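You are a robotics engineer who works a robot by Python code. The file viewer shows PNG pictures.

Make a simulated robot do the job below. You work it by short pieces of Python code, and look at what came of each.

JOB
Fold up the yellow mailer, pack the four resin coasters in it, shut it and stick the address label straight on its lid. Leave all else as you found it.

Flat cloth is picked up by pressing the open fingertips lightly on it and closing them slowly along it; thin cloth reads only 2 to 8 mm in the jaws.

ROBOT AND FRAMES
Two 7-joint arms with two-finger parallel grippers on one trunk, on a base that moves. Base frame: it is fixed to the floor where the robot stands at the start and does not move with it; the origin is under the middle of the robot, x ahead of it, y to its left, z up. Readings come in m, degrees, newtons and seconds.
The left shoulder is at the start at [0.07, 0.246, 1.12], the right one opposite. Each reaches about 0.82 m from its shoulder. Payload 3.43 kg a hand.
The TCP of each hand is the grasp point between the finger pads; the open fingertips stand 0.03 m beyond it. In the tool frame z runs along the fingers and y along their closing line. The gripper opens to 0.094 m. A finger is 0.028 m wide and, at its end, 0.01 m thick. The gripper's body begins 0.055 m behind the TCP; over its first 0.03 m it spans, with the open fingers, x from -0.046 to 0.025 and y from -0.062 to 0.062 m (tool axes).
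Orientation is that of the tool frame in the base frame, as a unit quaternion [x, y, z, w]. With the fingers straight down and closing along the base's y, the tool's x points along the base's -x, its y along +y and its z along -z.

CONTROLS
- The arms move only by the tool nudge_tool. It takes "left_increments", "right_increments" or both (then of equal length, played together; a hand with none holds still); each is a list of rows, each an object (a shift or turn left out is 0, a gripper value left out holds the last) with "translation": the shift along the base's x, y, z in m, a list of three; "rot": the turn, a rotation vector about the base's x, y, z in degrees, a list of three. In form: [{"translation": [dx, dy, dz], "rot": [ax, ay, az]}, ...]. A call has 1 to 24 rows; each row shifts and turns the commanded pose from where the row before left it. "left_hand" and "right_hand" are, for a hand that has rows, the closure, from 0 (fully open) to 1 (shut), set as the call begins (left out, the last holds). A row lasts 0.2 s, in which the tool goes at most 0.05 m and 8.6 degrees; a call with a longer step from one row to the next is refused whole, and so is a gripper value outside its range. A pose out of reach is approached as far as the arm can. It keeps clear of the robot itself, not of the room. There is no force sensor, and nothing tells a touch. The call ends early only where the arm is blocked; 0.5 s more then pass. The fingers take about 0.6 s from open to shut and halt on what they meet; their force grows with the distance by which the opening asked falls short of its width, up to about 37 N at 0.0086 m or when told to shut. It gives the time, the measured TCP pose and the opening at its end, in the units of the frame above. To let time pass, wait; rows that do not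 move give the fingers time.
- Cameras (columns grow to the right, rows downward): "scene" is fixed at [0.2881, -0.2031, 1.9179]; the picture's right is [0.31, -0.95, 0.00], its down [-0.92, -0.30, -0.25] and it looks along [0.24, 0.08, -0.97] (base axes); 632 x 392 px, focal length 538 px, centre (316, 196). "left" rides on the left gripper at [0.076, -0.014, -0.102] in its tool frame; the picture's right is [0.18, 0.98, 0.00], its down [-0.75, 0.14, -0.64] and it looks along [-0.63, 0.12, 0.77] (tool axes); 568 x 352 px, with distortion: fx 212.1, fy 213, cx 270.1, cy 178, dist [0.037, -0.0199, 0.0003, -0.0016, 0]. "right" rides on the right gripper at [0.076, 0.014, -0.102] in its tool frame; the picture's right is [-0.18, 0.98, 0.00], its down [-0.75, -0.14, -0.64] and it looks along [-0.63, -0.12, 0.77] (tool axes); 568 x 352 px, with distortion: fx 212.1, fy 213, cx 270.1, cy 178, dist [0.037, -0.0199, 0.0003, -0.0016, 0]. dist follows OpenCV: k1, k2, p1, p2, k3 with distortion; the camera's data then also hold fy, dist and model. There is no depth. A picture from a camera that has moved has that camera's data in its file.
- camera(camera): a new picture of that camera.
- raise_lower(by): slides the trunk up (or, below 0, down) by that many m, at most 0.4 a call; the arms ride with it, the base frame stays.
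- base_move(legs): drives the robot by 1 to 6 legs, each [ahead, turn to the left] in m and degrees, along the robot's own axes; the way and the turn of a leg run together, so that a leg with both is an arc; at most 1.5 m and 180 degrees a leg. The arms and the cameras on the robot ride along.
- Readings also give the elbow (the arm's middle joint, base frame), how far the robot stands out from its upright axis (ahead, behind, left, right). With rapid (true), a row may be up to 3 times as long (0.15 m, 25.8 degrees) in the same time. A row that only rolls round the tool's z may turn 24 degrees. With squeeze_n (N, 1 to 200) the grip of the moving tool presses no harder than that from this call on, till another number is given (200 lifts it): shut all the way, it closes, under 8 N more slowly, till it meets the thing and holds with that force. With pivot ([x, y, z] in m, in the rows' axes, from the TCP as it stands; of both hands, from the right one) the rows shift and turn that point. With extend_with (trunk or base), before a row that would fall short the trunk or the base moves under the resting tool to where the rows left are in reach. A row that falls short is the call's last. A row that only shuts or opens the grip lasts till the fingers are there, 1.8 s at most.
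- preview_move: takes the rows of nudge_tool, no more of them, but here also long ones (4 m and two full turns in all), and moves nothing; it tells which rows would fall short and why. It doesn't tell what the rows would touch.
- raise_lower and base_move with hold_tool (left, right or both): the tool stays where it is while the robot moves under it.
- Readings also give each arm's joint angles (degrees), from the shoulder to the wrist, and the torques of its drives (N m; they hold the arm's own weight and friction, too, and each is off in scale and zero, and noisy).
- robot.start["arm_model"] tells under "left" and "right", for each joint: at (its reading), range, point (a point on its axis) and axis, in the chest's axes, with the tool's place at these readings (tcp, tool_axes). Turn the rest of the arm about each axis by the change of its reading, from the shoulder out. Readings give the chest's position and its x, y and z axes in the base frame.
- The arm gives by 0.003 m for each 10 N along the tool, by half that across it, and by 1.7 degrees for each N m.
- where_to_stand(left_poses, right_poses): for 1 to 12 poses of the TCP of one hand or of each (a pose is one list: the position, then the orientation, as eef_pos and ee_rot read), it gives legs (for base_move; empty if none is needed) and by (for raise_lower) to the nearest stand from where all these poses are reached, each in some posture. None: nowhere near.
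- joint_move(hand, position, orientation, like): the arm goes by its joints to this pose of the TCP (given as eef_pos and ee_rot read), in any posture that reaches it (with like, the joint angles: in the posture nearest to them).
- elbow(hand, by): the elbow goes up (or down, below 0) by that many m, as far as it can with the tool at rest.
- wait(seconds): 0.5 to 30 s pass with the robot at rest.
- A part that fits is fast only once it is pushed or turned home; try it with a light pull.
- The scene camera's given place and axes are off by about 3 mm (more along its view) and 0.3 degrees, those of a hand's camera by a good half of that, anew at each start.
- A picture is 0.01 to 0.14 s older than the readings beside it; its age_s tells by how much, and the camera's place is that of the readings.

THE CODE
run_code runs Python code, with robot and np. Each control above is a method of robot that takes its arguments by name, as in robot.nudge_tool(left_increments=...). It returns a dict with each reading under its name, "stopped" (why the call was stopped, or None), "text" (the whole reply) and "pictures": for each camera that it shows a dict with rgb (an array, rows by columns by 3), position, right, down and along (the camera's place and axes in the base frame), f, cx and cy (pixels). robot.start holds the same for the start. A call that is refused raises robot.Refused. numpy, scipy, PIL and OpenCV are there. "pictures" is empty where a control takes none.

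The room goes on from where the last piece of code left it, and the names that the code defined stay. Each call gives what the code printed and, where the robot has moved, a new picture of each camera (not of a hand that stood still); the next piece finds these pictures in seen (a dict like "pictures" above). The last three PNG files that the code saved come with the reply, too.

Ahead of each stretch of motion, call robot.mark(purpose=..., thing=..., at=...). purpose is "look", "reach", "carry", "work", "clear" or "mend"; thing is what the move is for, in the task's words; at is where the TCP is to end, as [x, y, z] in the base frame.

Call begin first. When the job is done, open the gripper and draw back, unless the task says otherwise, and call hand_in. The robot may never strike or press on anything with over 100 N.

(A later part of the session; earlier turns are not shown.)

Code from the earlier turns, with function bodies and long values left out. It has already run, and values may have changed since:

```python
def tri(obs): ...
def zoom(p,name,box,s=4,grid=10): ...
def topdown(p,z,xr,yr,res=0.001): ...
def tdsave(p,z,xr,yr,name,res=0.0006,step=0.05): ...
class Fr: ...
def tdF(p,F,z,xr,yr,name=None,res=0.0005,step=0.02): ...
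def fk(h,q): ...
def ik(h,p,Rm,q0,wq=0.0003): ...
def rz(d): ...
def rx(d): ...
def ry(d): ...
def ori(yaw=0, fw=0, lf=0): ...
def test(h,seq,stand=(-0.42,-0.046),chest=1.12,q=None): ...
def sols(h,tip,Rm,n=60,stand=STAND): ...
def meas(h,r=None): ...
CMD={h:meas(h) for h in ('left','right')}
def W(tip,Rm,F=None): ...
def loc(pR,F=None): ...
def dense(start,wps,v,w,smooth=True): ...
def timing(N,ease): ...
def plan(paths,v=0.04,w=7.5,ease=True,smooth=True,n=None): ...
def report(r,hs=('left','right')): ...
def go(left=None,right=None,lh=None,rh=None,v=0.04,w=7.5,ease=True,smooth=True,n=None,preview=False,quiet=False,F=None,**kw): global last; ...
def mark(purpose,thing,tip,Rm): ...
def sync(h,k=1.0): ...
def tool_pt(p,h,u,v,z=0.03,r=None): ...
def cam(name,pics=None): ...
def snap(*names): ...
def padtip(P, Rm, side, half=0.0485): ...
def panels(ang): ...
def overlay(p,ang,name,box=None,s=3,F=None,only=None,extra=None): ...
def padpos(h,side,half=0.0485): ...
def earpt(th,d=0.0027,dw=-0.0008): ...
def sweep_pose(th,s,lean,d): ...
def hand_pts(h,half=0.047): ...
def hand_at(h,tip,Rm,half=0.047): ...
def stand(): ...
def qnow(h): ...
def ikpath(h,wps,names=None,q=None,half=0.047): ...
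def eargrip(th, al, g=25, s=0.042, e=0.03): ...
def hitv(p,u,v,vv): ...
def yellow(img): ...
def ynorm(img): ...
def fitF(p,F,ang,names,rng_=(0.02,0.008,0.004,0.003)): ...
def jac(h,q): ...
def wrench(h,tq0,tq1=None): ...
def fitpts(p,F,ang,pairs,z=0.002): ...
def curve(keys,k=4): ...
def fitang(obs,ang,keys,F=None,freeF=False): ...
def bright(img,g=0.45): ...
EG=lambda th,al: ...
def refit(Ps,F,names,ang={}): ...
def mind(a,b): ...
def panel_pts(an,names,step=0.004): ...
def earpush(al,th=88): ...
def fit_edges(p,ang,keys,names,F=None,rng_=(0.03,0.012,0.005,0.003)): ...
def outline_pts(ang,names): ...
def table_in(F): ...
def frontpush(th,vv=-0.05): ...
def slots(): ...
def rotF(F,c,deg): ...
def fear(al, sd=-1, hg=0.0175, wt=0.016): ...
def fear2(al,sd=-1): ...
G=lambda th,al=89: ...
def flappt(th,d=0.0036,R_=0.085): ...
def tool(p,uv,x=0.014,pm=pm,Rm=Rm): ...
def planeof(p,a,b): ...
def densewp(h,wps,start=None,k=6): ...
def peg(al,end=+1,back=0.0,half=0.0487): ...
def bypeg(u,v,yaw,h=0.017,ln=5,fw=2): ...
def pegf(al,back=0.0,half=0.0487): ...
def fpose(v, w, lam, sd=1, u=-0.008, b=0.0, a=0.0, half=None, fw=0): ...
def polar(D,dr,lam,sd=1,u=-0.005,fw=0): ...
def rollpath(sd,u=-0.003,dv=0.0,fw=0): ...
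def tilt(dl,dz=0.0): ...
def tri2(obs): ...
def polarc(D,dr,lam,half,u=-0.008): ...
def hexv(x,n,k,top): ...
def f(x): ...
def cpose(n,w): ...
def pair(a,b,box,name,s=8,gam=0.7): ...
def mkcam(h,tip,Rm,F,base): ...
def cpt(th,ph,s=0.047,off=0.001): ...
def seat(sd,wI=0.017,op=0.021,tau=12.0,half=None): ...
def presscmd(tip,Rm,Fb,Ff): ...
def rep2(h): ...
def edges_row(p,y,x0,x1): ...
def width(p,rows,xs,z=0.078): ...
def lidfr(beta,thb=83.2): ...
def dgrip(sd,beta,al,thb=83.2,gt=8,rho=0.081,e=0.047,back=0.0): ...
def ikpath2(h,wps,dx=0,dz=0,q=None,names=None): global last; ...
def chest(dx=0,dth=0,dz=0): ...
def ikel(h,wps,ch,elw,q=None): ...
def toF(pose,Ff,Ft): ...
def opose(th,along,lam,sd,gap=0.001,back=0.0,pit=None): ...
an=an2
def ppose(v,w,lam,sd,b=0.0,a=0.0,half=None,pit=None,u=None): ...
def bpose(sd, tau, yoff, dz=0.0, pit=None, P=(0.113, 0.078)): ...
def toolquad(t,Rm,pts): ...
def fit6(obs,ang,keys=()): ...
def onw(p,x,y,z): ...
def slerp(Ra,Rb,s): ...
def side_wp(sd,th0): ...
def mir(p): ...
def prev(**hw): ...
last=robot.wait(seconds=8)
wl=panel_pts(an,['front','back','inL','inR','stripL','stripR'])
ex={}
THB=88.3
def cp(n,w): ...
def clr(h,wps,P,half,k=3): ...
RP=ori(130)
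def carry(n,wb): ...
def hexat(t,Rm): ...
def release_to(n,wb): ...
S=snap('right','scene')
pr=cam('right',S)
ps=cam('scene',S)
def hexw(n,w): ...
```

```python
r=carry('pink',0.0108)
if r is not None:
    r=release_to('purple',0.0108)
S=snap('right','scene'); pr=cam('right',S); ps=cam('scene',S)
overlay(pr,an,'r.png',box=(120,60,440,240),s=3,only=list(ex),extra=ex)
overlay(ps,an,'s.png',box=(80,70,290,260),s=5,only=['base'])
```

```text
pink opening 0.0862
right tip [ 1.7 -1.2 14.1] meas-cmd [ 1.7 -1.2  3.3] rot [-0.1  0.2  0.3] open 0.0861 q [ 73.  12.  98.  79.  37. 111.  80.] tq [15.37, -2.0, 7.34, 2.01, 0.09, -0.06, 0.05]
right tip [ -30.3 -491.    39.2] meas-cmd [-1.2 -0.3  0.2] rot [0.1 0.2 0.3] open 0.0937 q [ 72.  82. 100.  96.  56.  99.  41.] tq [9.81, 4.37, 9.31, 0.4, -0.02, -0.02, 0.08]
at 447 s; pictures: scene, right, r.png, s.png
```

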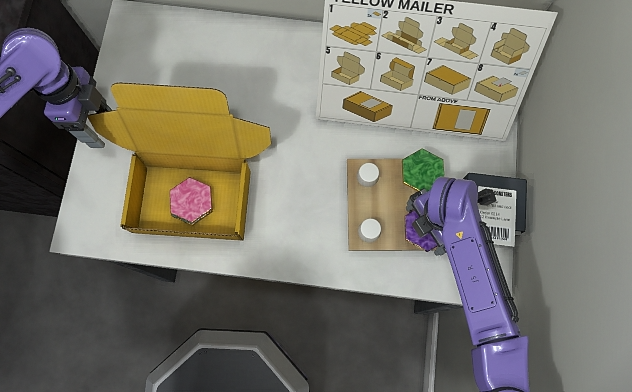

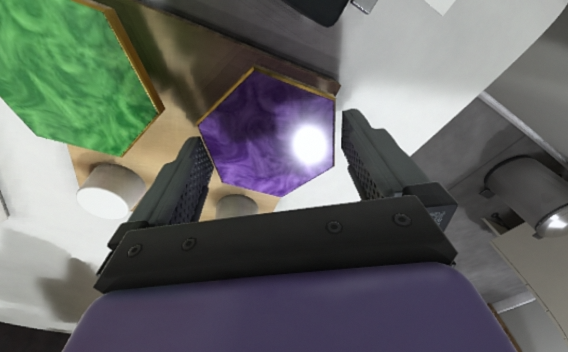

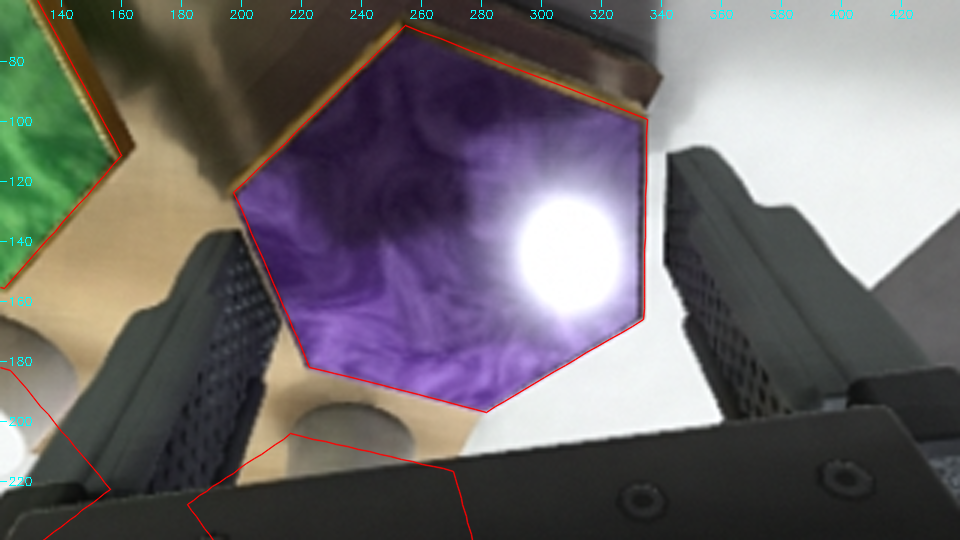

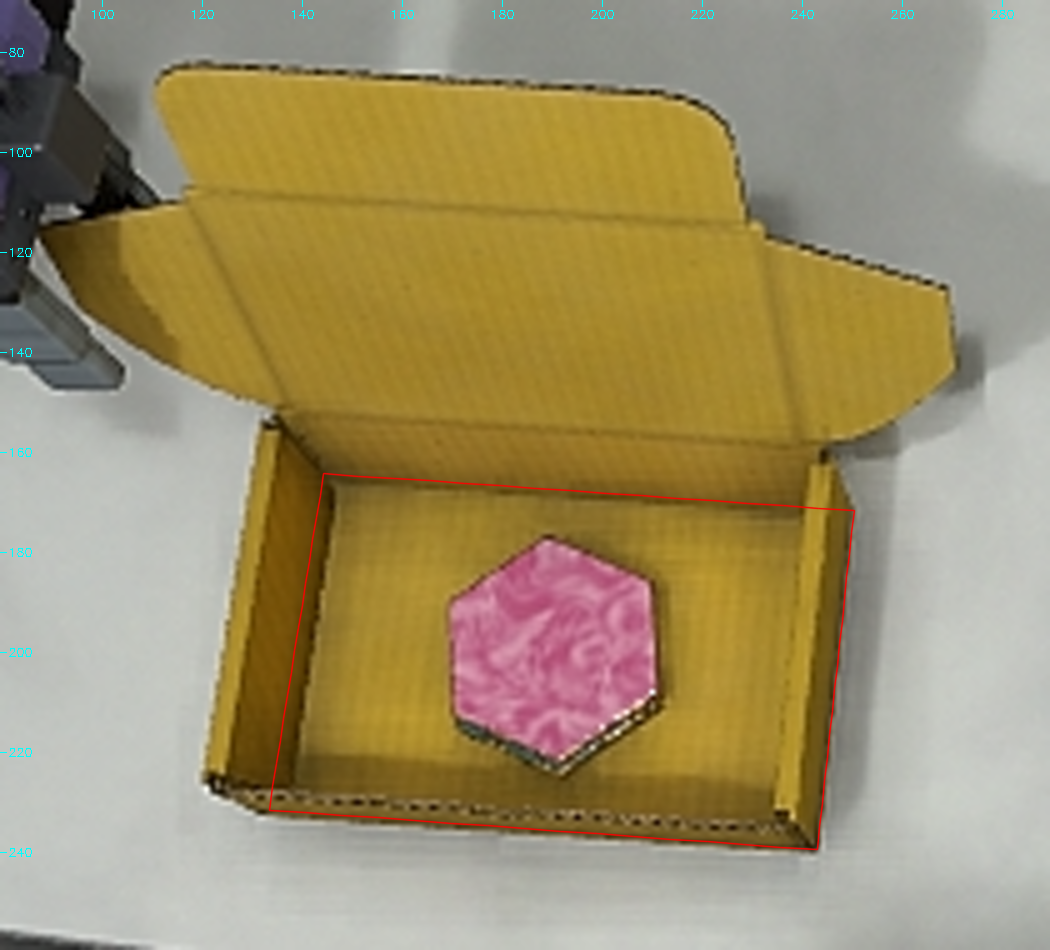

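```python
Ppur=pr
r=carry('purple',0.0205)
if r is not None:
    r=release_to('green',0.0205)
S=snap('right','scene'); pr=cam('right',S); ps=cam('scene',S); Pgr=pr
overlay(pr,an,'r.png',s=2,only=list(ex),extra=ex)
overlay(ps,an,'s.png',box=(80,70,290,260),s=5,only=['base'])
```

```text
purple opening 0.0857
right tip [-0.8 -0.3 22. ] meas-cmd [-0.8 -0.3  1.5] rot [ 0.2  0.3 -0.2] open 0.0857 q [ 73.  13.  99.  80.  36. 112.  81.] tq [16.02, -0.86, 8.77, 2.46, -0.12, -0.04, 0.12]
right tip [  88.5 -482.3   39. ] meas-cmd [-1.9 -0.2  0. ] rot [0.1 0.1 0.2] open 0.0946 q [ 79.  56.  98.  62.  52. 104.  29.] tq [15.5, 2.68, 7.87, 0.97, -0.07, 0.01, 0.1]
at 457 s; pictures: scene, right, r.png, s.png
```

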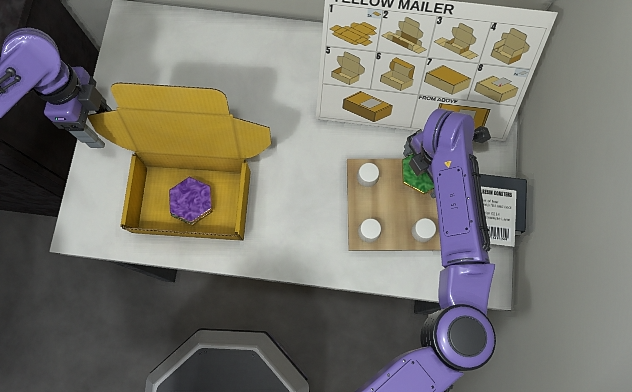

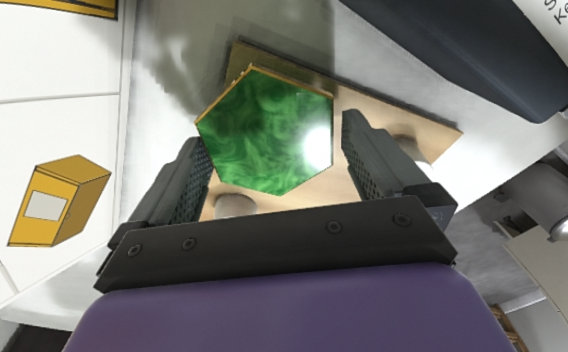

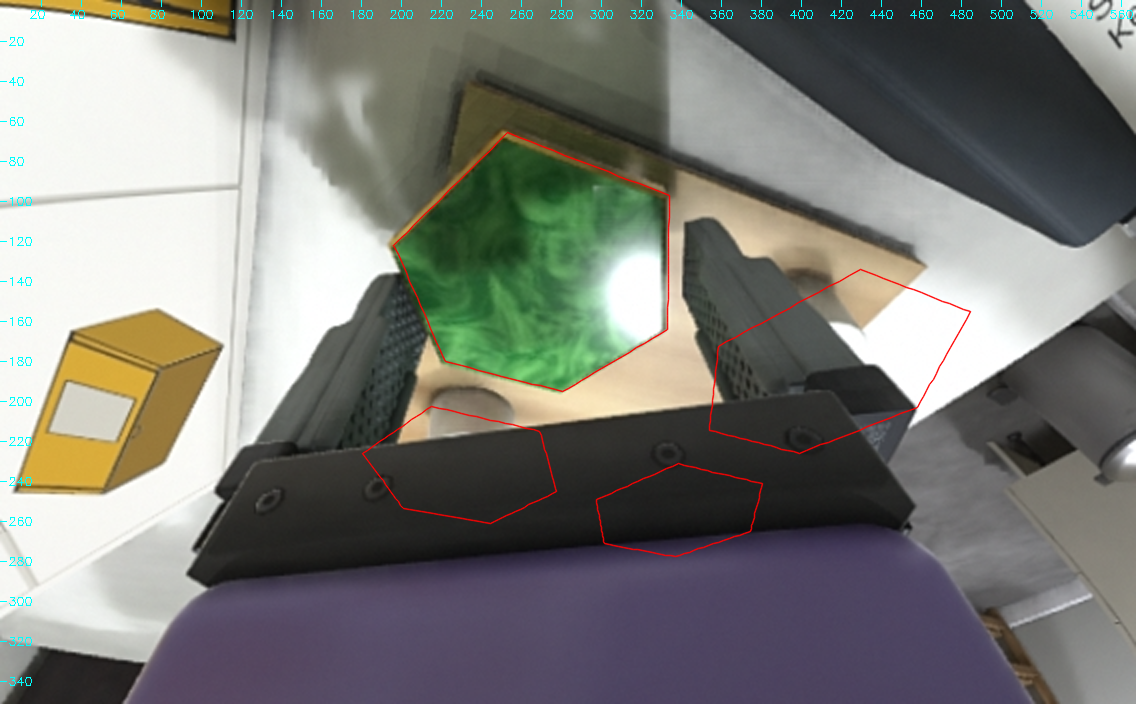

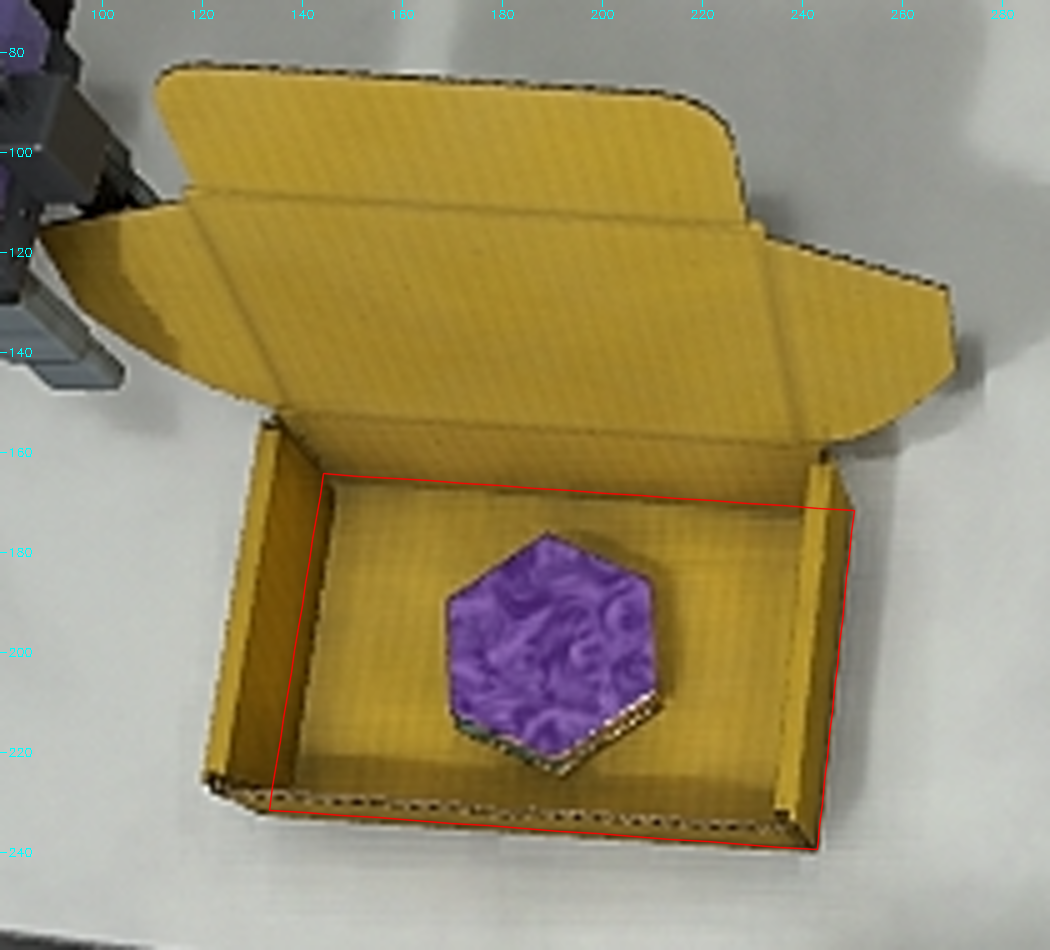

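```python
r=carry('green',0.0295)
if r is not None:
    mark('clear','green resin coaster',np.array([0,0,0.0295]),RP)
    r=go(right=[(np.array([0,0,0.0295]),RP)],n=1,rh=0.0)
S=snap('right','scene','left'); pr=cam('right',S); ps=cam('scene',S); pl_=cam('left',S)
overlay(pl_,an,'l.png',box=(90,30,400,230),s=4,only=['lid','dustL','tuck','back','front','stripL','sideL','stripR'])
```

```text
green opening 0.0856
right tip [ 1.5  2.4 31.8] meas-cmd [1.5 2.4 2.3] rot [0.2 0.1 0.2] open 0.0856 q [ 74.  12.  99.  79.  37. 113.  80.] tq [16.22, -1.21, 8.45, 2.49, -0.12, -0.05, 0.11]
right tip [ 1.3  2.1 30.7] meas-cmd [1.3 2.1 1.2] rot [0.2 0.1 0.2] open 0.0941 q [ 74.  12.  99.  80.  37. 113.  80.] tq [16.18, -1.72, 8.63, 1.7, 0.02, 0.01, 0.0]
at 462 s; pictures: scene, right, l.png
```

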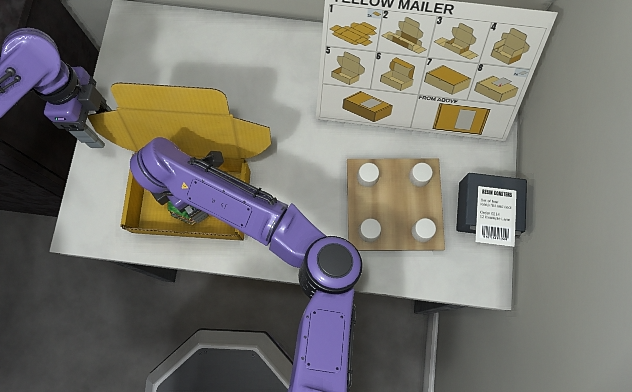

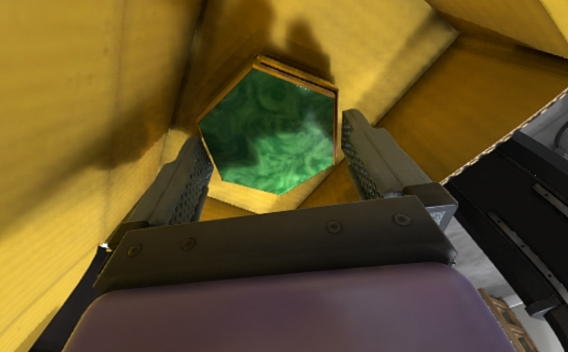

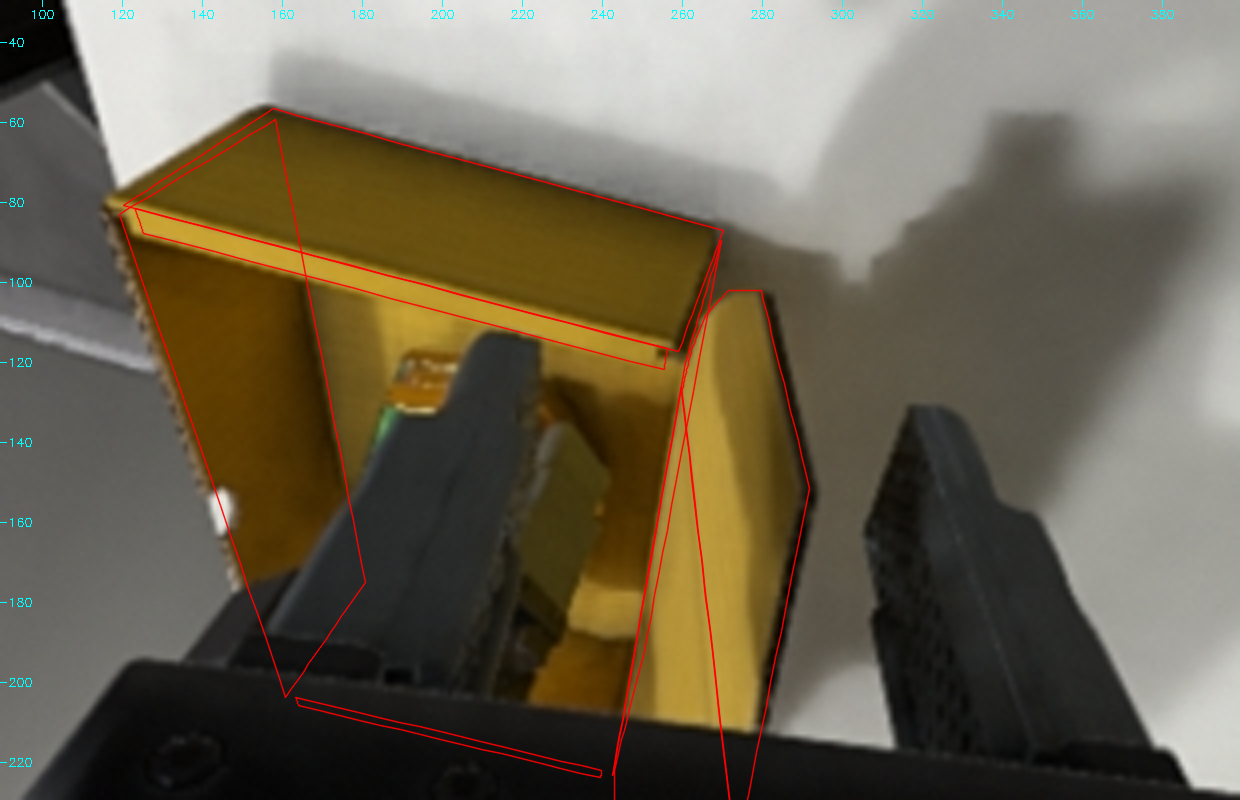

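```python
def lidan(beta,al=0,gam=0,alR=None):
    a=dict(an); a.update(lid=180-THB-beta,dustL=al,dustR=al if alR is None else alR,tuck=gam); return a
print(lidan(105.4)['lid'])
seq=[(98,0),(96,20),(92,45),(87,70),(82,88),(77,93),(68,93),(60,93),(52,92)]
tr,Rr_=loc(CMD['right'])
for gt in (8,14):
    print('gt',gt)
    for sd_,h in ((1,'left'),(-1,'right')):
        wps=[dgrip(sd_,b,a,thb=THB,gt=gt) for b,a in seq]
        pre=[(np.array([-0.02,-0.1,0.15]),ori(170)),(np.array([0.02,-0.2,0.16]),ori(230))] if sd_<0 else []
        ikpath(h,pre+wps,half=0.004)
        out=[]
        for (b,a),(t,Rm) in zip(seq,wps):
            Hh=hand_at(h,t,Rm,0.004)
            out.append((round(float(mind(panel_pts(lidan(b,a),['lid','tuck']),Hh)),3),round(float(mind(wl,Hh)),3)))
        print(h,out)
    print('hands',[round(float(mind(hand_at('left',*dgrip(1,b,a,thb=THB,gt=gt),0.004),hand_at('right',*dgrip(-1,b,a,thb=THB,gt=gt),0.004))),3) for b,a in seq])
```

```text
-13.700000000000003
gt 8
0 [119.  18.  43.  61.  -7. -95. -39.] err 0.0 elbow [-0.19  0.3   0.44] wrist [0.118 0.183 0.372] low [0.102 0.166 0.152]
1 [128.  19.  36.  75. -10. -82. -22.] err 0.0 elbow [-0.21  0.31  0.47] wrist [0.082 0.178 0.376] low [0.077 0.167 0.155]
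2 [139.  16.  27.  89. -12. -65.  -1.] err 0.0 elbow [-0.24  0.29  0.51] wrist [0.032 0.16  0.377] low [0.046 0.158 0.156]
3 [148.   6.  21. 100. -10. -49.  20.] err 0.0 elbow [-0.27  0.24  0.55] wrist [-0.012  0.132  0.371] low [0.011 0.113 0.152]
4 [154.  -4.  18. 106.  -6. -38.  35.] err 0.0 elbow [-0.29  0.2   0.56] wrist [-0.042  0.108  0.361] low [0.005 0.093 0.146]
5 [157.  -9.  17. 112.  -6. -28.  39.] err 0.0 elbow [-0.31  0.17  0.57] wrist [-0.066  0.101  0.35 ] low [-0.001  0.116  0.139]
6 [162. -16.  16. 121.  -9. -10.  38.] err 0.0 elbow [-0.33  0.14  0.57] wrist [-0.107  0.101  0.324] low [-0.01   0.116  0.126]
7 [164. -23.  17. 128.   8.   6.  20.] err 0.0 elbow [-0.34  0.1   0.56] wrist [-0.14   0.101  0.296] low [-0.016  0.116  0.114]
8 [161. -23.  20. 133.  16.  25.   2.] err 0.0 elbow [-0.33  0.1   0.56] wrist [-0.168  0.102  0.264] low [-0.02   0.117  0.101]
left [(0.018, 0.086), (0.017, 0.085), (0.017, 0.083), (0.015, 0.075), (0.014, 0.069), (0.01, 0.062), (0.01, 0.05), (0.01, 0.037), (0.011, 0.024)]
0 [ 90.  33.  98.  99.  50. 121.  37.] err 0.0 elbow [-0.17 -0.4   0.32] wrist [-0.02 -0.1   0.37] low [-0.034 -0.102  0.15 ]
1 [ 98.  45.  90.  96.  57. 116. -36.] err 0.0 elbow [-0.2  -0.45  0.35] wrist [ 0.02 -0.2   0.38] low [ 0.014 -0.213  0.16 ]
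2 [ 96.  27.  88.  64.  67. 116. -89.] err 0.0 elbow [-0.16 -0.37  0.35] wrist [ 0.118 -0.183  0.372] low [ 0.102 -0.166  0.152]
3 [ 94.  33.  93.  77.  63. 113. -60.] err 0.0 elbow [-0.17 -0.4   0.34] wrist [ 0.082 -0.178  0.376] low [ 0.077 -0.167  0.155]
4 [ 91.  37.  98.  91.  55. 112. -26.] err 0.0 elbow [-0.18 -0.42  0.33] wrist [ 0.032 -0.16   0.377] low [ 0.046 -0.158  0.156]
5 [ 88.  37. 101. 100.  45. 113.   7.] err 0.0 elbow [-0.18 -0.42  0.32] wrist [-0.012 -0.132  0.371] low [ 0.011 -0.113  0.152]
6 [ 86.  36. 102. 106.  36. 115.  29.] err 0.0 elbow [-0.18 -0.41  0.31] wrist [-0.042 -0.108  0.361] low [ 0.005 -0.093  0.146]
7 [ 84.  36. 101. 111.  30. 115.  38.] err 0.0 elbow [-0.18 -0.41  0.3 ] wrist [-0.066 -0.101  0.35 ] low [-0.001 -0.116  0.139]
8 [ 82.  39.  99. 120.  20. 112.  46.] err 0.0 elbow [-0.19 -0.43  0.29] wrist [-0.107 -0.101  0.324] low [-0.01  -0.116  0.126]
9 [ 80.  41.  95. 126.  10. 110.  52.] err 0.0 elbow [-0.19 -0.43  0.28] wrist [-0.14  -0.101  0.296] low [-0.016 -0.116  0.114]
10 [ 79.  42.  90. 130.  -2. 109.  57.] err 0.0 elbow [-0.2  -0.44  0.27] wrist [-0.168 -0.102  0.264] low [-0.02  -0.117  0.101]
right [(0.004, 0.086), (0.003, 0.085), (0.006, 0.083), (0.01, 0.075), (0.009, 0.069), (0.008, 0.062), (0.008, 0.05), (0.008, 0.037), (0.008, 0.024)]
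hands [0.198, 0.19, 0.157, 0.112, 0.089, 0.077, 0.077, 0.077, 0.08]
gt 14
0 [118.  21.  44.  62.  -5. -93. -42.] err 0.0 elbow [-0.19  0.31  0.43] wrist [0.118 0.205 0.368] low [0.101 0.166 0.151]
1 [128.  24.  37.  78. -11. -77. -25.] err 0.0 elbow [-0.22  0.33  0.47] wrist [0.074 0.199 0.372] low [0.077 0.167 0.154]
2 [141.  19.  27.  95. -15. -57.  -4.] err 0.0 elbow [-0.26  0.31  0.52] wrist [0.016 0.176 0.373] low [0.047 0.158 0.155]
3 [152.   6.  19. 106. -12. -38.  17.] err 0.0 elbow [-0.29  0.24  0.56] wrist [-0.033  0.139  0.365] low [0.011 0.113 0.15 ]
4 [157.  -7.  16. 112.  -6. -27.  32.] err 0.0 elbow [-0.31  0.18  0.57] wrist [-0.063  0.109  0.354] low [0.006 0.093 0.144]
5 [161. -14.  16. 117.  -5. -18.  36.] err 0.0 elbow [-0.32  0.15  0.57] wrist [-0.087  0.1    0.34 ] low [-0.     0.116  0.138]
6 [160.  -8.  21. 125. -91. -14. 118.] err 0.0 elbow [-0.32  0.17  0.58] wrist [-0.126  0.1    0.311] low [-0.009  0.116  0.125]
7 [ 152.    3.   26.  131. -117.  -38.  148.] err 0.0 elbow [-0.29  0.23  0.56] wrist [-0.157  0.1    0.281] low [-0.015  0.116  0.113]
8 [ 146.    5.   28.  135. -127.  -55.  165.] err 0.0 elbow [-0.26  0.24  0.54] wrist [-0.183  0.102  0.246] low [-0.019  0.117  0.1  ]
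left [(0.027, 0.087), (0.027, 0.087), (0.026, 0.082), (0.025, 0.074), (0.023, 0.068), (0.02, 0.061), (0.02, 0.048), (0.02, 0.036), (0.021, 0.023)]
0 [ 90.  33.  98.  99.  50. 121.  37.] err 0.0 elbow [-0.17 -0.4   0.32] wrist [-0.02 -0.1   0.37] low [-0.034 -0.102  0.15 ]
1 [ 98.  45.  90.  96.  57. 116. -36.] err 0.0 elbow [-0.2  -0.45  0.35] wrist [ 0.02 -0.2   0.38] low [ 0.014 -0.213  0.16 ]
2 [ 94.  30.  92.  66.  70. 113. -88.] err 0.0 elbow [-0.16 -0.38  0.34] wrist [ 0.118 -0.205  0.368] low [ 0.101 -0.166  0.151]
3 [ 91.  37.  97.  81.  65. 108. -58.] err 0.0 elbow [-0.18 -0.42  0.33] wrist [ 0.074 -0.199  0.372] low [ 0.077 -0.167  0.154]
4 [ 88.  41. 101.  96.  55. 106. -22.] err 0.0 elbow [-0.19 -0.43  0.32] wrist [ 0.016 -0.176  0.373] low [ 0.047 -0.158  0.155]
5 [ 86.  40. 103. 106.  42. 108.  11.] err 0.0 elbow [-0.19 -0.43  0.31] wrist [-0.033 -0.139  0.365] low [ 0.011 -0.113  0.15 ]
6 [ 84.  38. 102. 111.  31. 113.  33.] err 0.0 elbow [-0.18 -0.42  0.3 ] wrist [-0.063 -0.109  0.354] low [ 0.006 -0.093  0.144]
7 [ 83.  38. 100. 115.  24. 113.  42.] err 0.0 elbow [-0.18 -0.42  0.3 ] wrist [-0.087 -0.1    0.34 ] low [-0.    -0.116  0.138]
8 [ 81.  40.  97. 123.  13. 111.  49.] err 0.0 elbow [-0.19 -0.43  0.29] wrist [-0.126 -0.1    0.311] low [-0.009 -0.116  0.125]
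9 [ 80.  41.  92. 129.   2. 110.  55.] err 0.0 elbow [-0.19 -0.43  0.28] wrist [-0.157 -0.1    0.281] low [-0.015 -0.116  0.113]
10 [ 79.  42.  86. 132. -12. 110.  60.] err 0.0 elbow [-0.2  -0.44  0.27] wrist [-0.183 -0.102  0.246] low [-0.019 -0.117  0.1  ]
right [(0.011, 0.087), (0.01, 0.087), (0.013, 0.082), (0.012, 0.074), (0.011, 0.068), (0.011, 0.061), (0.011, 0.048), (0.011, 0.036), (0.011, 0.023)]
hands [0.223, 0.211, 0.17, 0.118, 0.089, 0.076, 0.076, 0.076, 0.08]
at 462 s; pictures: none, as the robot has not moved
```

```python
wps=[dgrip(1,b,a,thb=THB,gt=10) for b,a in seq]
for ew in (0.33,):
    q=ikel('left',[loc(CMD['left'])],chest(),ew)
    ikpath('left',wps,q=q,half=0.004)
prev(left=wps)
q=ikel('left',[loc(CMD['left'])],chest(),0.37)
ikpath('left',wps,q=q,half=0.004)
print(last['left_elbow'])
```

```text
0 [  92.   26.   96.   59.  -38. -124.  -14.] err 0.0 elbow [-0.18  0.33  0.33]
0 [  92.   28.   97.   61.  -37. -122.  -14.] err 0.0 elbow [-0.18  0.34  0.33] wrist [0.118 0.19  0.371] low [0.102 0.166 0.152]
1 [  94.   35.   94.   76.  -43. -113.    7.] err 0.0 elbow [-0.2   0.37  0.34] wrist [0.079 0.185 0.375] low [0.077 0.167 0.155]
2 [  97.   41.   90.   91.  -51. -104.   36.] err 0.0 elbow [-0.22  0.4   0.35] wrist [0.027 0.165 0.376] low [0.047 0.158 0.156]
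3 [101.  43.  85. 102. -61. -98.  68.] err 0.0 elbow [-0.22  0.4   0.36] wrist [-0.019  0.134  0.369] low [0.011 0.113 0.151]
4 [103.  41.  82. 108. -68. -95.  93.] err 0.0 elbow [-0.22  0.4   0.37] wrist [-0.049  0.108  0.359] low [0.005 0.093 0.145]
5 [103.  42.  80. 114. -75. -93. 103.] err 0.0 elbow [-0.22  0.4   0.37] wrist [-0.073  0.101  0.347] low [-0.001  0.116  0.139]
6 [102.  45.  79. 123. -90. -91. 110.] err 0.0 elbow [-0.23  0.41  0.36] wrist [-0.114  0.101  0.32 ] low [-0.01   0.116  0.126]
7 [  99.   47.   76.  129. -103.  -91.  118.] err 0.0 elbow [-0.24  0.42  0.35] wrist [-0.146  0.101  0.291] low [-0.016  0.116  0.113]
8 [  96.   48.   73.  134. -118.  -93.  125.] err 0.0 elbow [-0.24  0.42  0.33] wrist [-0.174  0.102  0.258] low [-0.02   0.117  0.1  ]
every row is in reach
0 [ 103.   26.   76.   59.  -29. -112.  -23.] err 0.0 elbow [-0.18  0.33  0.37]
0 [ 102.   27.   77.   61.  -28. -110.  -23.] err 0.0 elbow [-0.18  0.34  0.37] wrist [0.118 0.19  0.371] low [0.102 0.166 0.152]
1 [ 107.   34.   73.   76.  -34. -100.   -2.] err 0.0 elbow [-0.2   0.37  0.39] wrist [0.079 0.185 0.375] low [0.077 0.167 0.155]
2 [114.  38.  67.  91. -44. -88.  27.] err 0.0 elbow [-0.22  0.39  0.41] wrist [0.027 0.165 0.376] low [0.047 0.158 0.156]
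3 [121.  38.  61. 102. -54. -80.  59.] err 0.0 elbow [-0.23  0.38  0.43] wrist [-0.019  0.134  0.369] low [0.011 0.113 0.151]
4 [125.  35.  57. 108. -62. -75.  85.] err 0.0 elbow [-0.24  0.37  0.45] wrist [-0.049  0.108  0.359] low [0.005 0.093 0.145]
5 [127.  35.  55. 114. -70. -72.  97.] err 0.0 elbow [-0.24  0.37  0.46] wrist [-0.073  0.101  0.347] low [-0.001  0.116  0.139]
6 [127.  37.  53. 123. -87. -70. 110.] err 0.0 elbow [-0.24  0.38  0.45] wrist [-0.114  0.101  0.32 ] low [-0.01   0.116  0.126]
7 [ 125.   38.   51.  129. -102.  -72.  123.] err 0.0 elbow [-0.24  0.38  0.44] wrist [-0.146  0.101  0.291] low [-0.016  0.116  0.113]
8 [ 121.   38.   49.  134. -117.  -78.  135.] err 0.0 elbow [-0.23  0.39  0.43] wrist [-0.174  0.102  0.258] low [-0.02   0.117  0.1  ]
[0.2177, 0.3706, 1.2317]
at 462 s; pictures: scene
```

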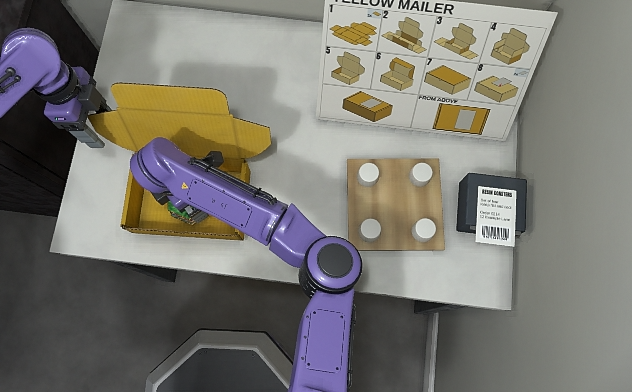

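```python
GT={1:8,-1:13}
def dg(sd,b,a,back=0.0): return dgrip(sd,b,a,thb=THB,gt=GT[sd],back=back)
gR=dg(-1,98,0)
wpR=[(np.array([0,0,0.055]),RP),(np.array([-0.003,-0.015,0.10]),RP),(np.array([-0.015,-0.11,0.14]),ori(165)),(np.array([0.02,-0.215,0.155]),slerp(ori(165),gR[1],0.6)),(gR[0]+[-0.012,-0.07,0],gR[1]),(gR[0]+[0.003,-0.04,0],gR[1]),(gR[0]+[0.003,0,0],gR[1])]
lidp=panel_pts(an,['lid','dustL','dustR','tuck'])
print(clr('right',wpR,lidp,0.047,k=5)); print(clr('right',wpR,wl,0.047,k=5))
prev(right=wpR)
go(right=wpR,v=0.035,preview=True)
```

```text
[0.018, 0.02, 0.019, 0.018, 0.018, 0.021, 0.025, 0.027, 0.03, 0.033, 0.04, 0.049, 0.049, 0.052, 0.057, 0.054, 0.055, 0.06, 0.068, 0.073, 0.063, 0.055, 0.05, 0.046, 0.045, 0.042, 0.04, 0.039, 0.038, 0.036, 0.029, 0.023, 0.019, 0.016, 0.013]
[0.018, 0.018, 0.018, 0.018, 0.018, 0.022, 0.023, 0.024, 0.027, 0.032, 0.039, 0.039, 0.047, 0.057, 0.073, 0.072, 0.072, 0.078, 0.087, 0.101, 0.106, 0.111, 0.116, 0.123, 0.129, 0.124, 0.12, 0.116, 0.112, 0.109, 0.105, 0.101, 0.097, 0.094, 0.092]
every row is in reach
24 rows; every row is in reach
at 462 s; pictures: scene
```

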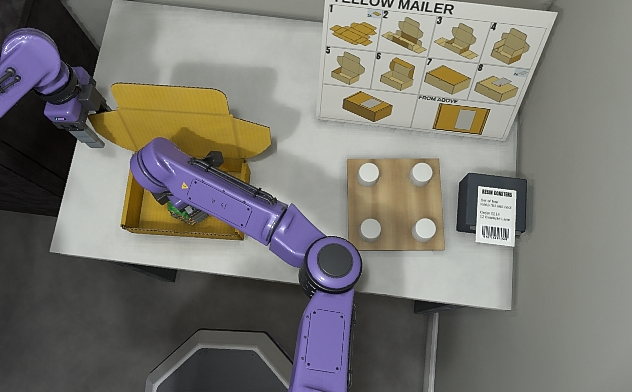

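```python
wpR=[(np.array([0,0,0.055]),RP),(np.array([-0.003,-0.015,0.10]),RP),(np.array([-0.012,-0.10,0.138]),ori(165)),(np.array([0.022,-0.192,0.153]),slerp(ori(165),gR[1],0.62)),(gR[0]+[-0.012,-0.052,0],gR[1]),(gR[0]+[0.003,-0.028,0],gR[1]),(gR[0]+[0.003,0,0],gR[1])]
cl=clr('right',wpR,lidp,0.047,k=5); print(cl)
if min(cl)>0.012:
    mark('reach','right dust flap of the lid',*wpR[-1])
    r=go(right=wpR,v=0.035)
    mark('reach','left dust flap of the lid',*loc(CMD['left']))
    last=robot.elbow(hand='left',by=-0.065); report(last); print(last['left_elbow'])
    S=snap('right','scene','left'); pr=cam('right',S); ps=cam('scene',S); pl_=cam('left',S)
    overlay(pl_,an,'l.png',box=(90,30,400,230),s=3,only=['lid','dustL','tuck','back','front','stripL','sideL'])
    overlay(pr,an,'r.png',s=2,only=['lid','dustR','tuck','back','front','stripR','sideR'])
    overlay(ps,an,'s.png',box=(70,50,300,260),s=4)
```

```text
[0.018, 0.02, 0.019, 0.018, 0.018, 0.021, 0.025, 0.027, 0.03, 0.033, 0.04, 0.047, 0.046, 0.047, 0.049, 0.044, 0.043, 0.045, 0.052, 0.05, 0.041, 0.033, 0.029, 0.029, 0.031, 0.031, 0.031, 0.032, 0.029, 0.026, 0.022, 0.019, 0.017, 0.015, 0.013]
right tip [  90.6 -152.3  155.5] meas-cmd [-0.5 -0.1 -0.7] rot [-0.3 -0.1  0.2] open 0.0941 q [ 95.  29.  90.  64.  70. 113. -88.] tq [18.31, -0.12, 8.3, -0.25, 0.35, 0.05, 0.09]
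left tip [ 92.4 151.  155.5] meas-cmd [ 0.3 -1.2 -0.7] rot [-0.1 -0.1  0.1] open 0.0599 q [ 102.   25.   77.   58.  -29. -112.  -22.] tq [18.63, -1.04, 7.49, -1.91, 0.18, -0.16, -0.09]
right tip [  90.4 -151.7  155.4] meas-cmd [-0.7  0.5 -0.8] rot [-0.2 -0.   0.2] open 0.0941 q [ 95.  29.  90.  64.  70. 113. -88.] tq [18.49, 0.18, 8.27, -0.41, 0.26, 0.19, 0.03]
[0.218, 0.4056, 1.1706]
at 469 s; pictures: scene, right, l.png, r.png, s.png
```

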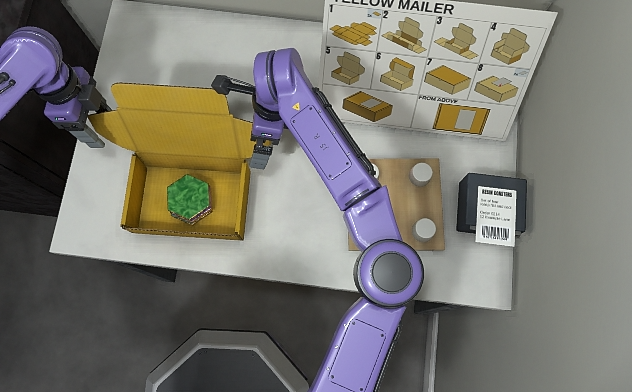

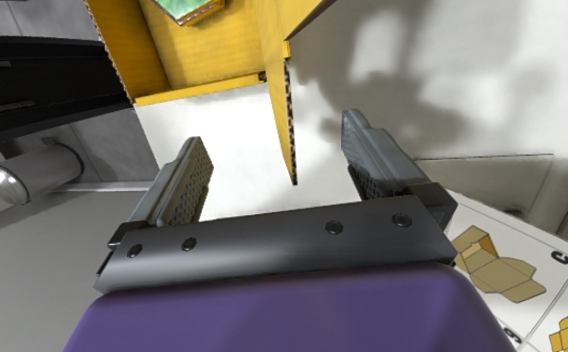

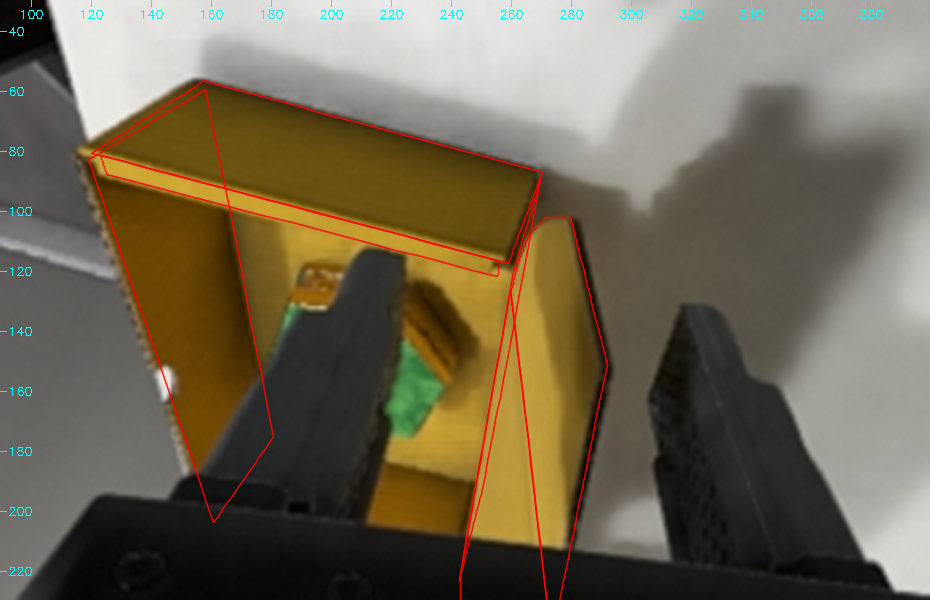

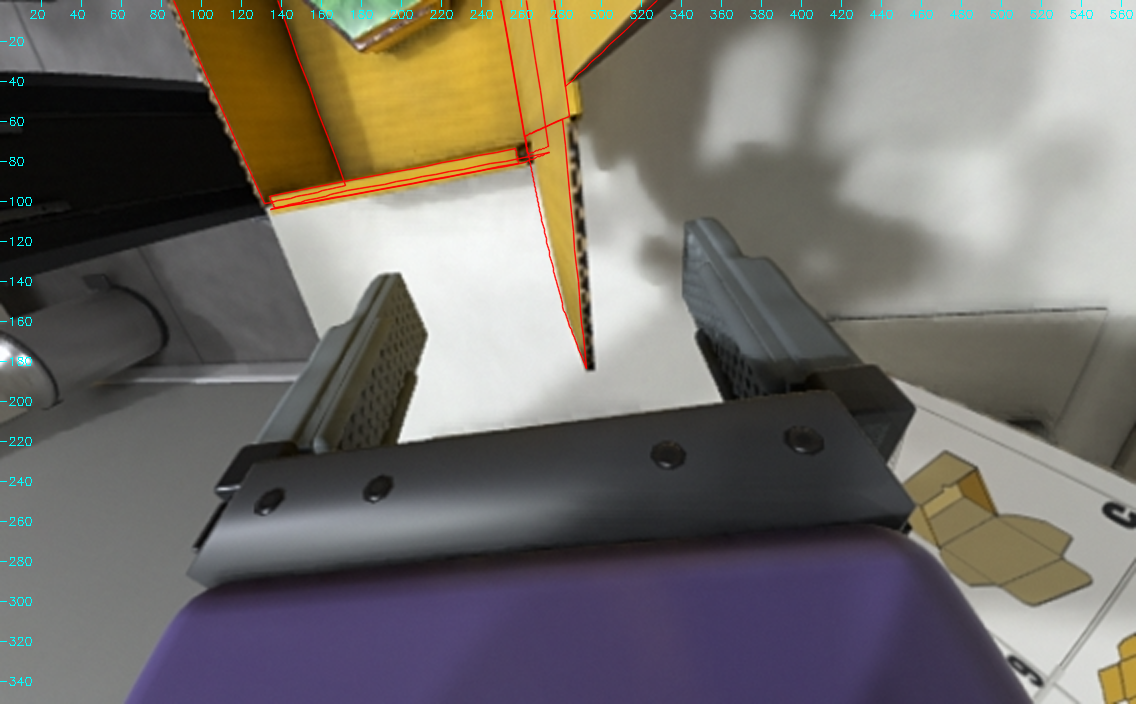

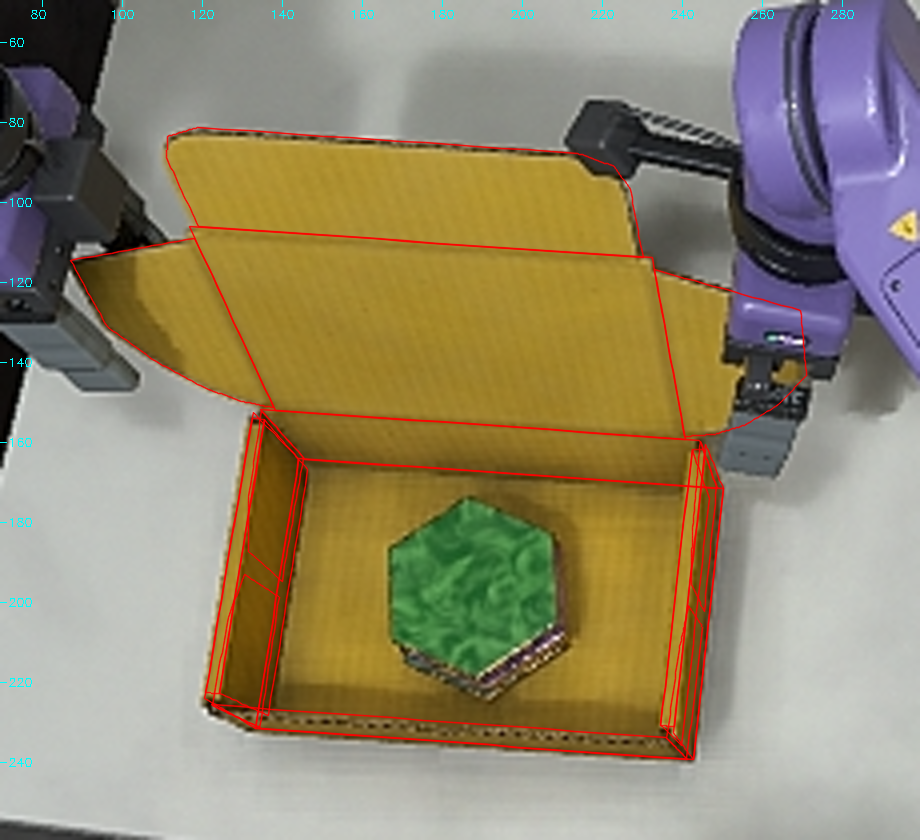

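```python
mark('work','dust flaps of the lid',*dg(-1,98,0))
r=go(left=[dg(1,98,0)],right=[dg(-1,98,0)],n=5,lh=1.0,rh=1.0,squeeze_n=14)
S=snap('right','scene','left'); pr=cam('right',S); ps=cam('scene',S); pl_=cam('left',S)
a=lidan(98)
overlay(pl_,a,'l.png',box=(90,30,400,230),s=3,only=['lid','dustL','tuck','back','front','stripL','sideL'])
overlay(pr,a,'r.png',box=(90,0,400,230),s=3,only=['lid','dustR','tuck','back','front','stripR','sideR'])
overlay(ps,a,'s.png',box=(70,50,300,260),s=4)
```

```text
left tip [ 86.5 150.6 157.7] meas-cmd [-1.6 -1.6  1.5] rot [-0.1  0.1  0.3] open 0.0065 q [ 103.   26.   76.   61.  -29. -112.  -22.] tq [19.29, 0.34, 7.91, -1.79, 0.01, -0.31, -0.05]
right tip [  89.  -151.7  157.5] meas-cmd [0.9 0.5 1.3] rot [-0.3  0.1 -0. ] open 0.0065 q [ 95.  29.  90.  65.  71. 113. -88.] tq [17.42, 1.09, 7.91, -0.42, 0.06, 0.17, 0.06]
at 475 s; pictures: scene, right, left, l.png, r.png, s.png
```

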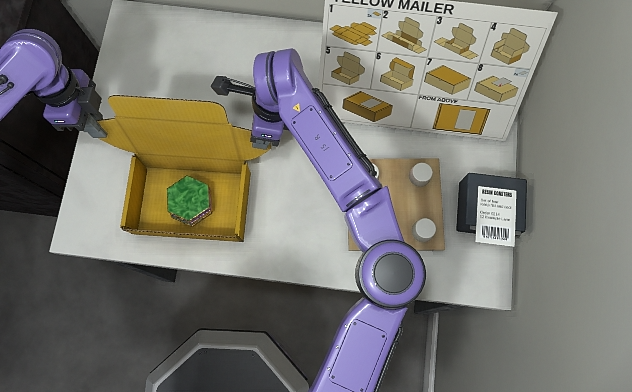

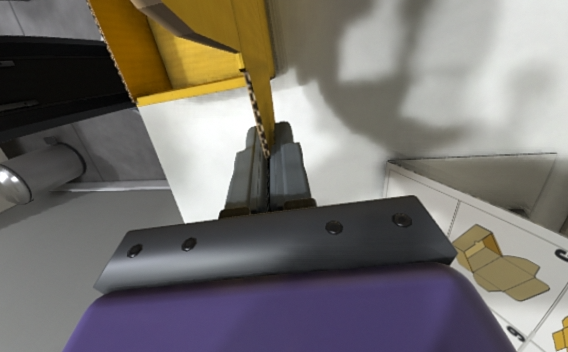

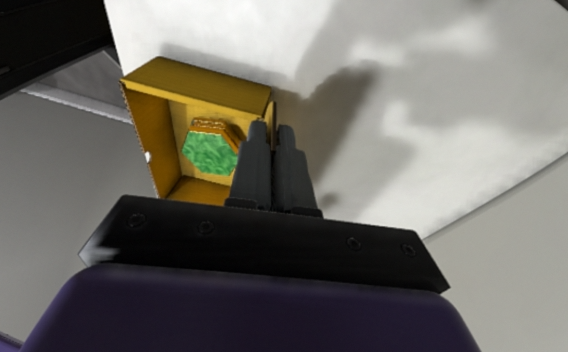

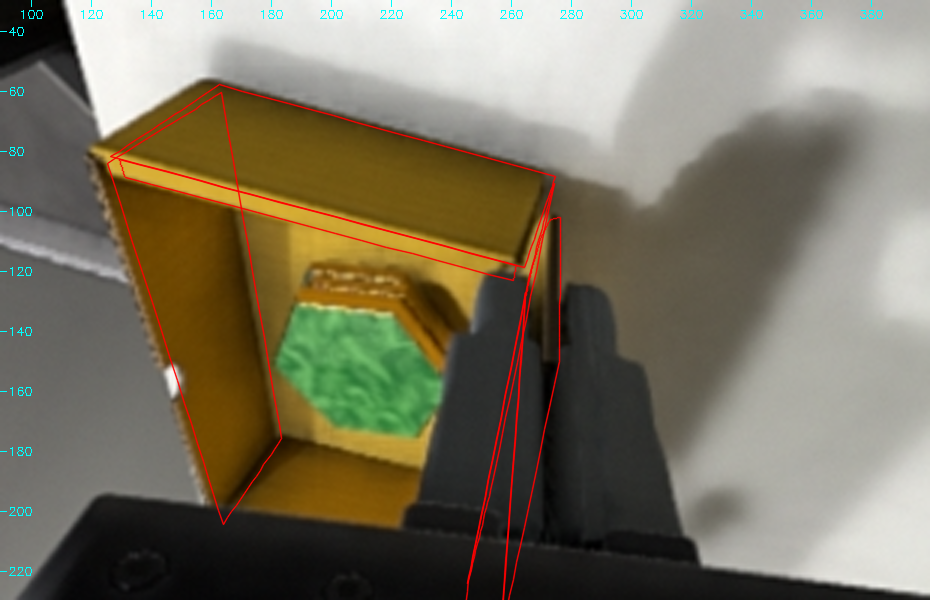

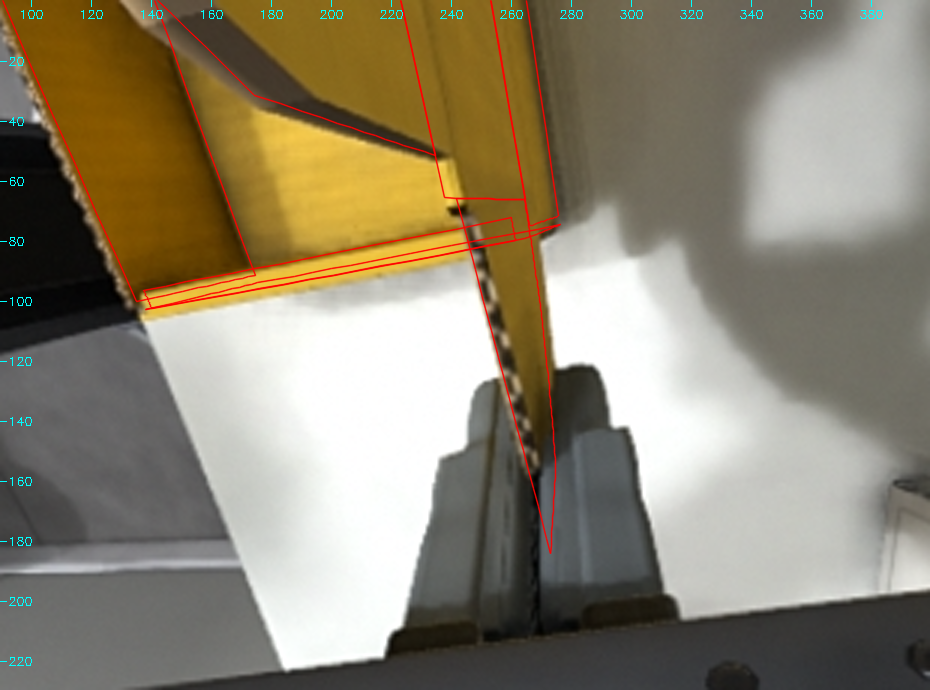

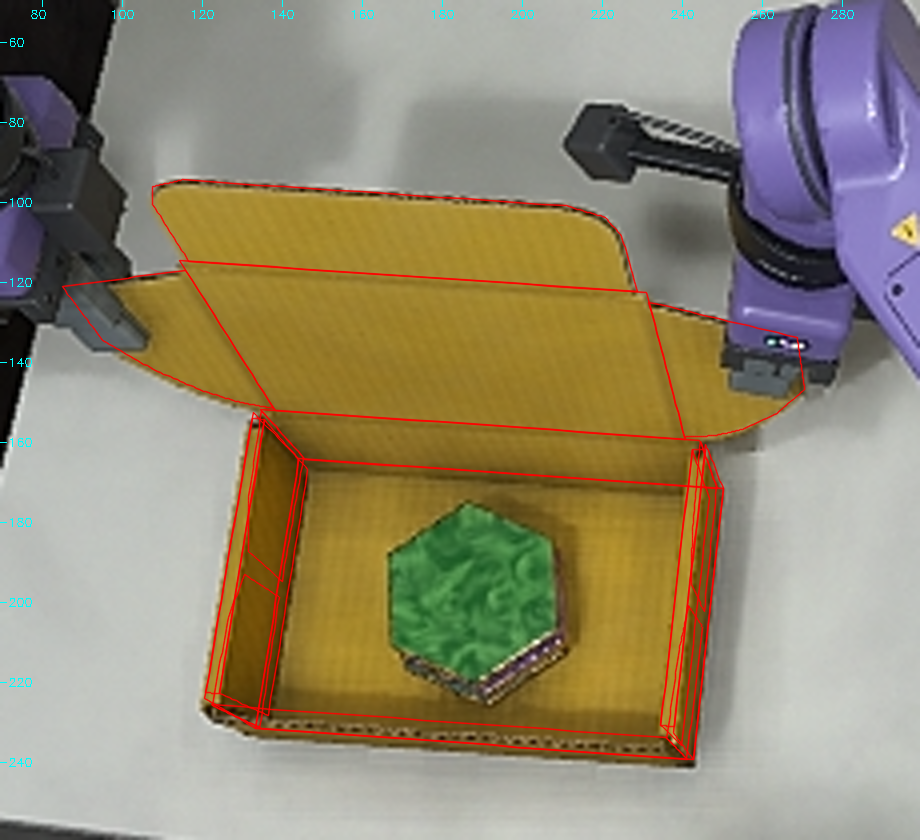

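```python
from scipy.interpolate import PchipInterpolator
al_=np.linspace(0,93,11)[1:]; be_=PchipInterpolator([0,20,45,70,88,93],[98,96,92.5,87.5,82.5,79])(al_)
sq=list(zip(be_,al_))
mark('work','dust flaps of the lid',*dg(-1,*sq[-1]))
r=go(left=[dg(1,b,a) for b,a in sq],right=[dg(-1,b,a) for b,a in sq],v=0.02,w=6.0)
S=snap('right','scene','left'); pr=cam('right',S); ps=cam('scene',S); pl_=cam('left',S)
a=lidan(79,93)
overlay(pl_,a,'l.png',box=(90,0,460,230),s=3,only=['lid','dustL','back','front','stripL','sideL'])
overlay(pr,a,'r.png',box=(90,0,460,230),s=3,only=['lid','dustR','back','front','stripR','sideR'])
overlay(ps,a,'s.png',box=(70,50,300,260),s=4)
```

```text
left tip [ 15.4 101.7 147.4] meas-cmd [ 0.1 -1.   0.9] rot [ 0.1 -0.5 -0.3] open 0.0065 q [127.  33.  55. 110. -63. -73.  92.] tq [13.05, -0.01, 8.56, -4.1, -0.28, -0.13, -0.06]
right tip [  13.1 -102.3  147.8] meas-cmd [-2.2  0.4  1.3] rot [-0.1  0.1  0.1] open 0.0065 q [ 88.  37.  97. 112.  32. 111.  42.] tq [12.8, -1.12, 8.2, 0.25, -0.01, -0.01, 0.07]
at 479 s; pictures: scene, right, left, l.png, r.png, s.png
```

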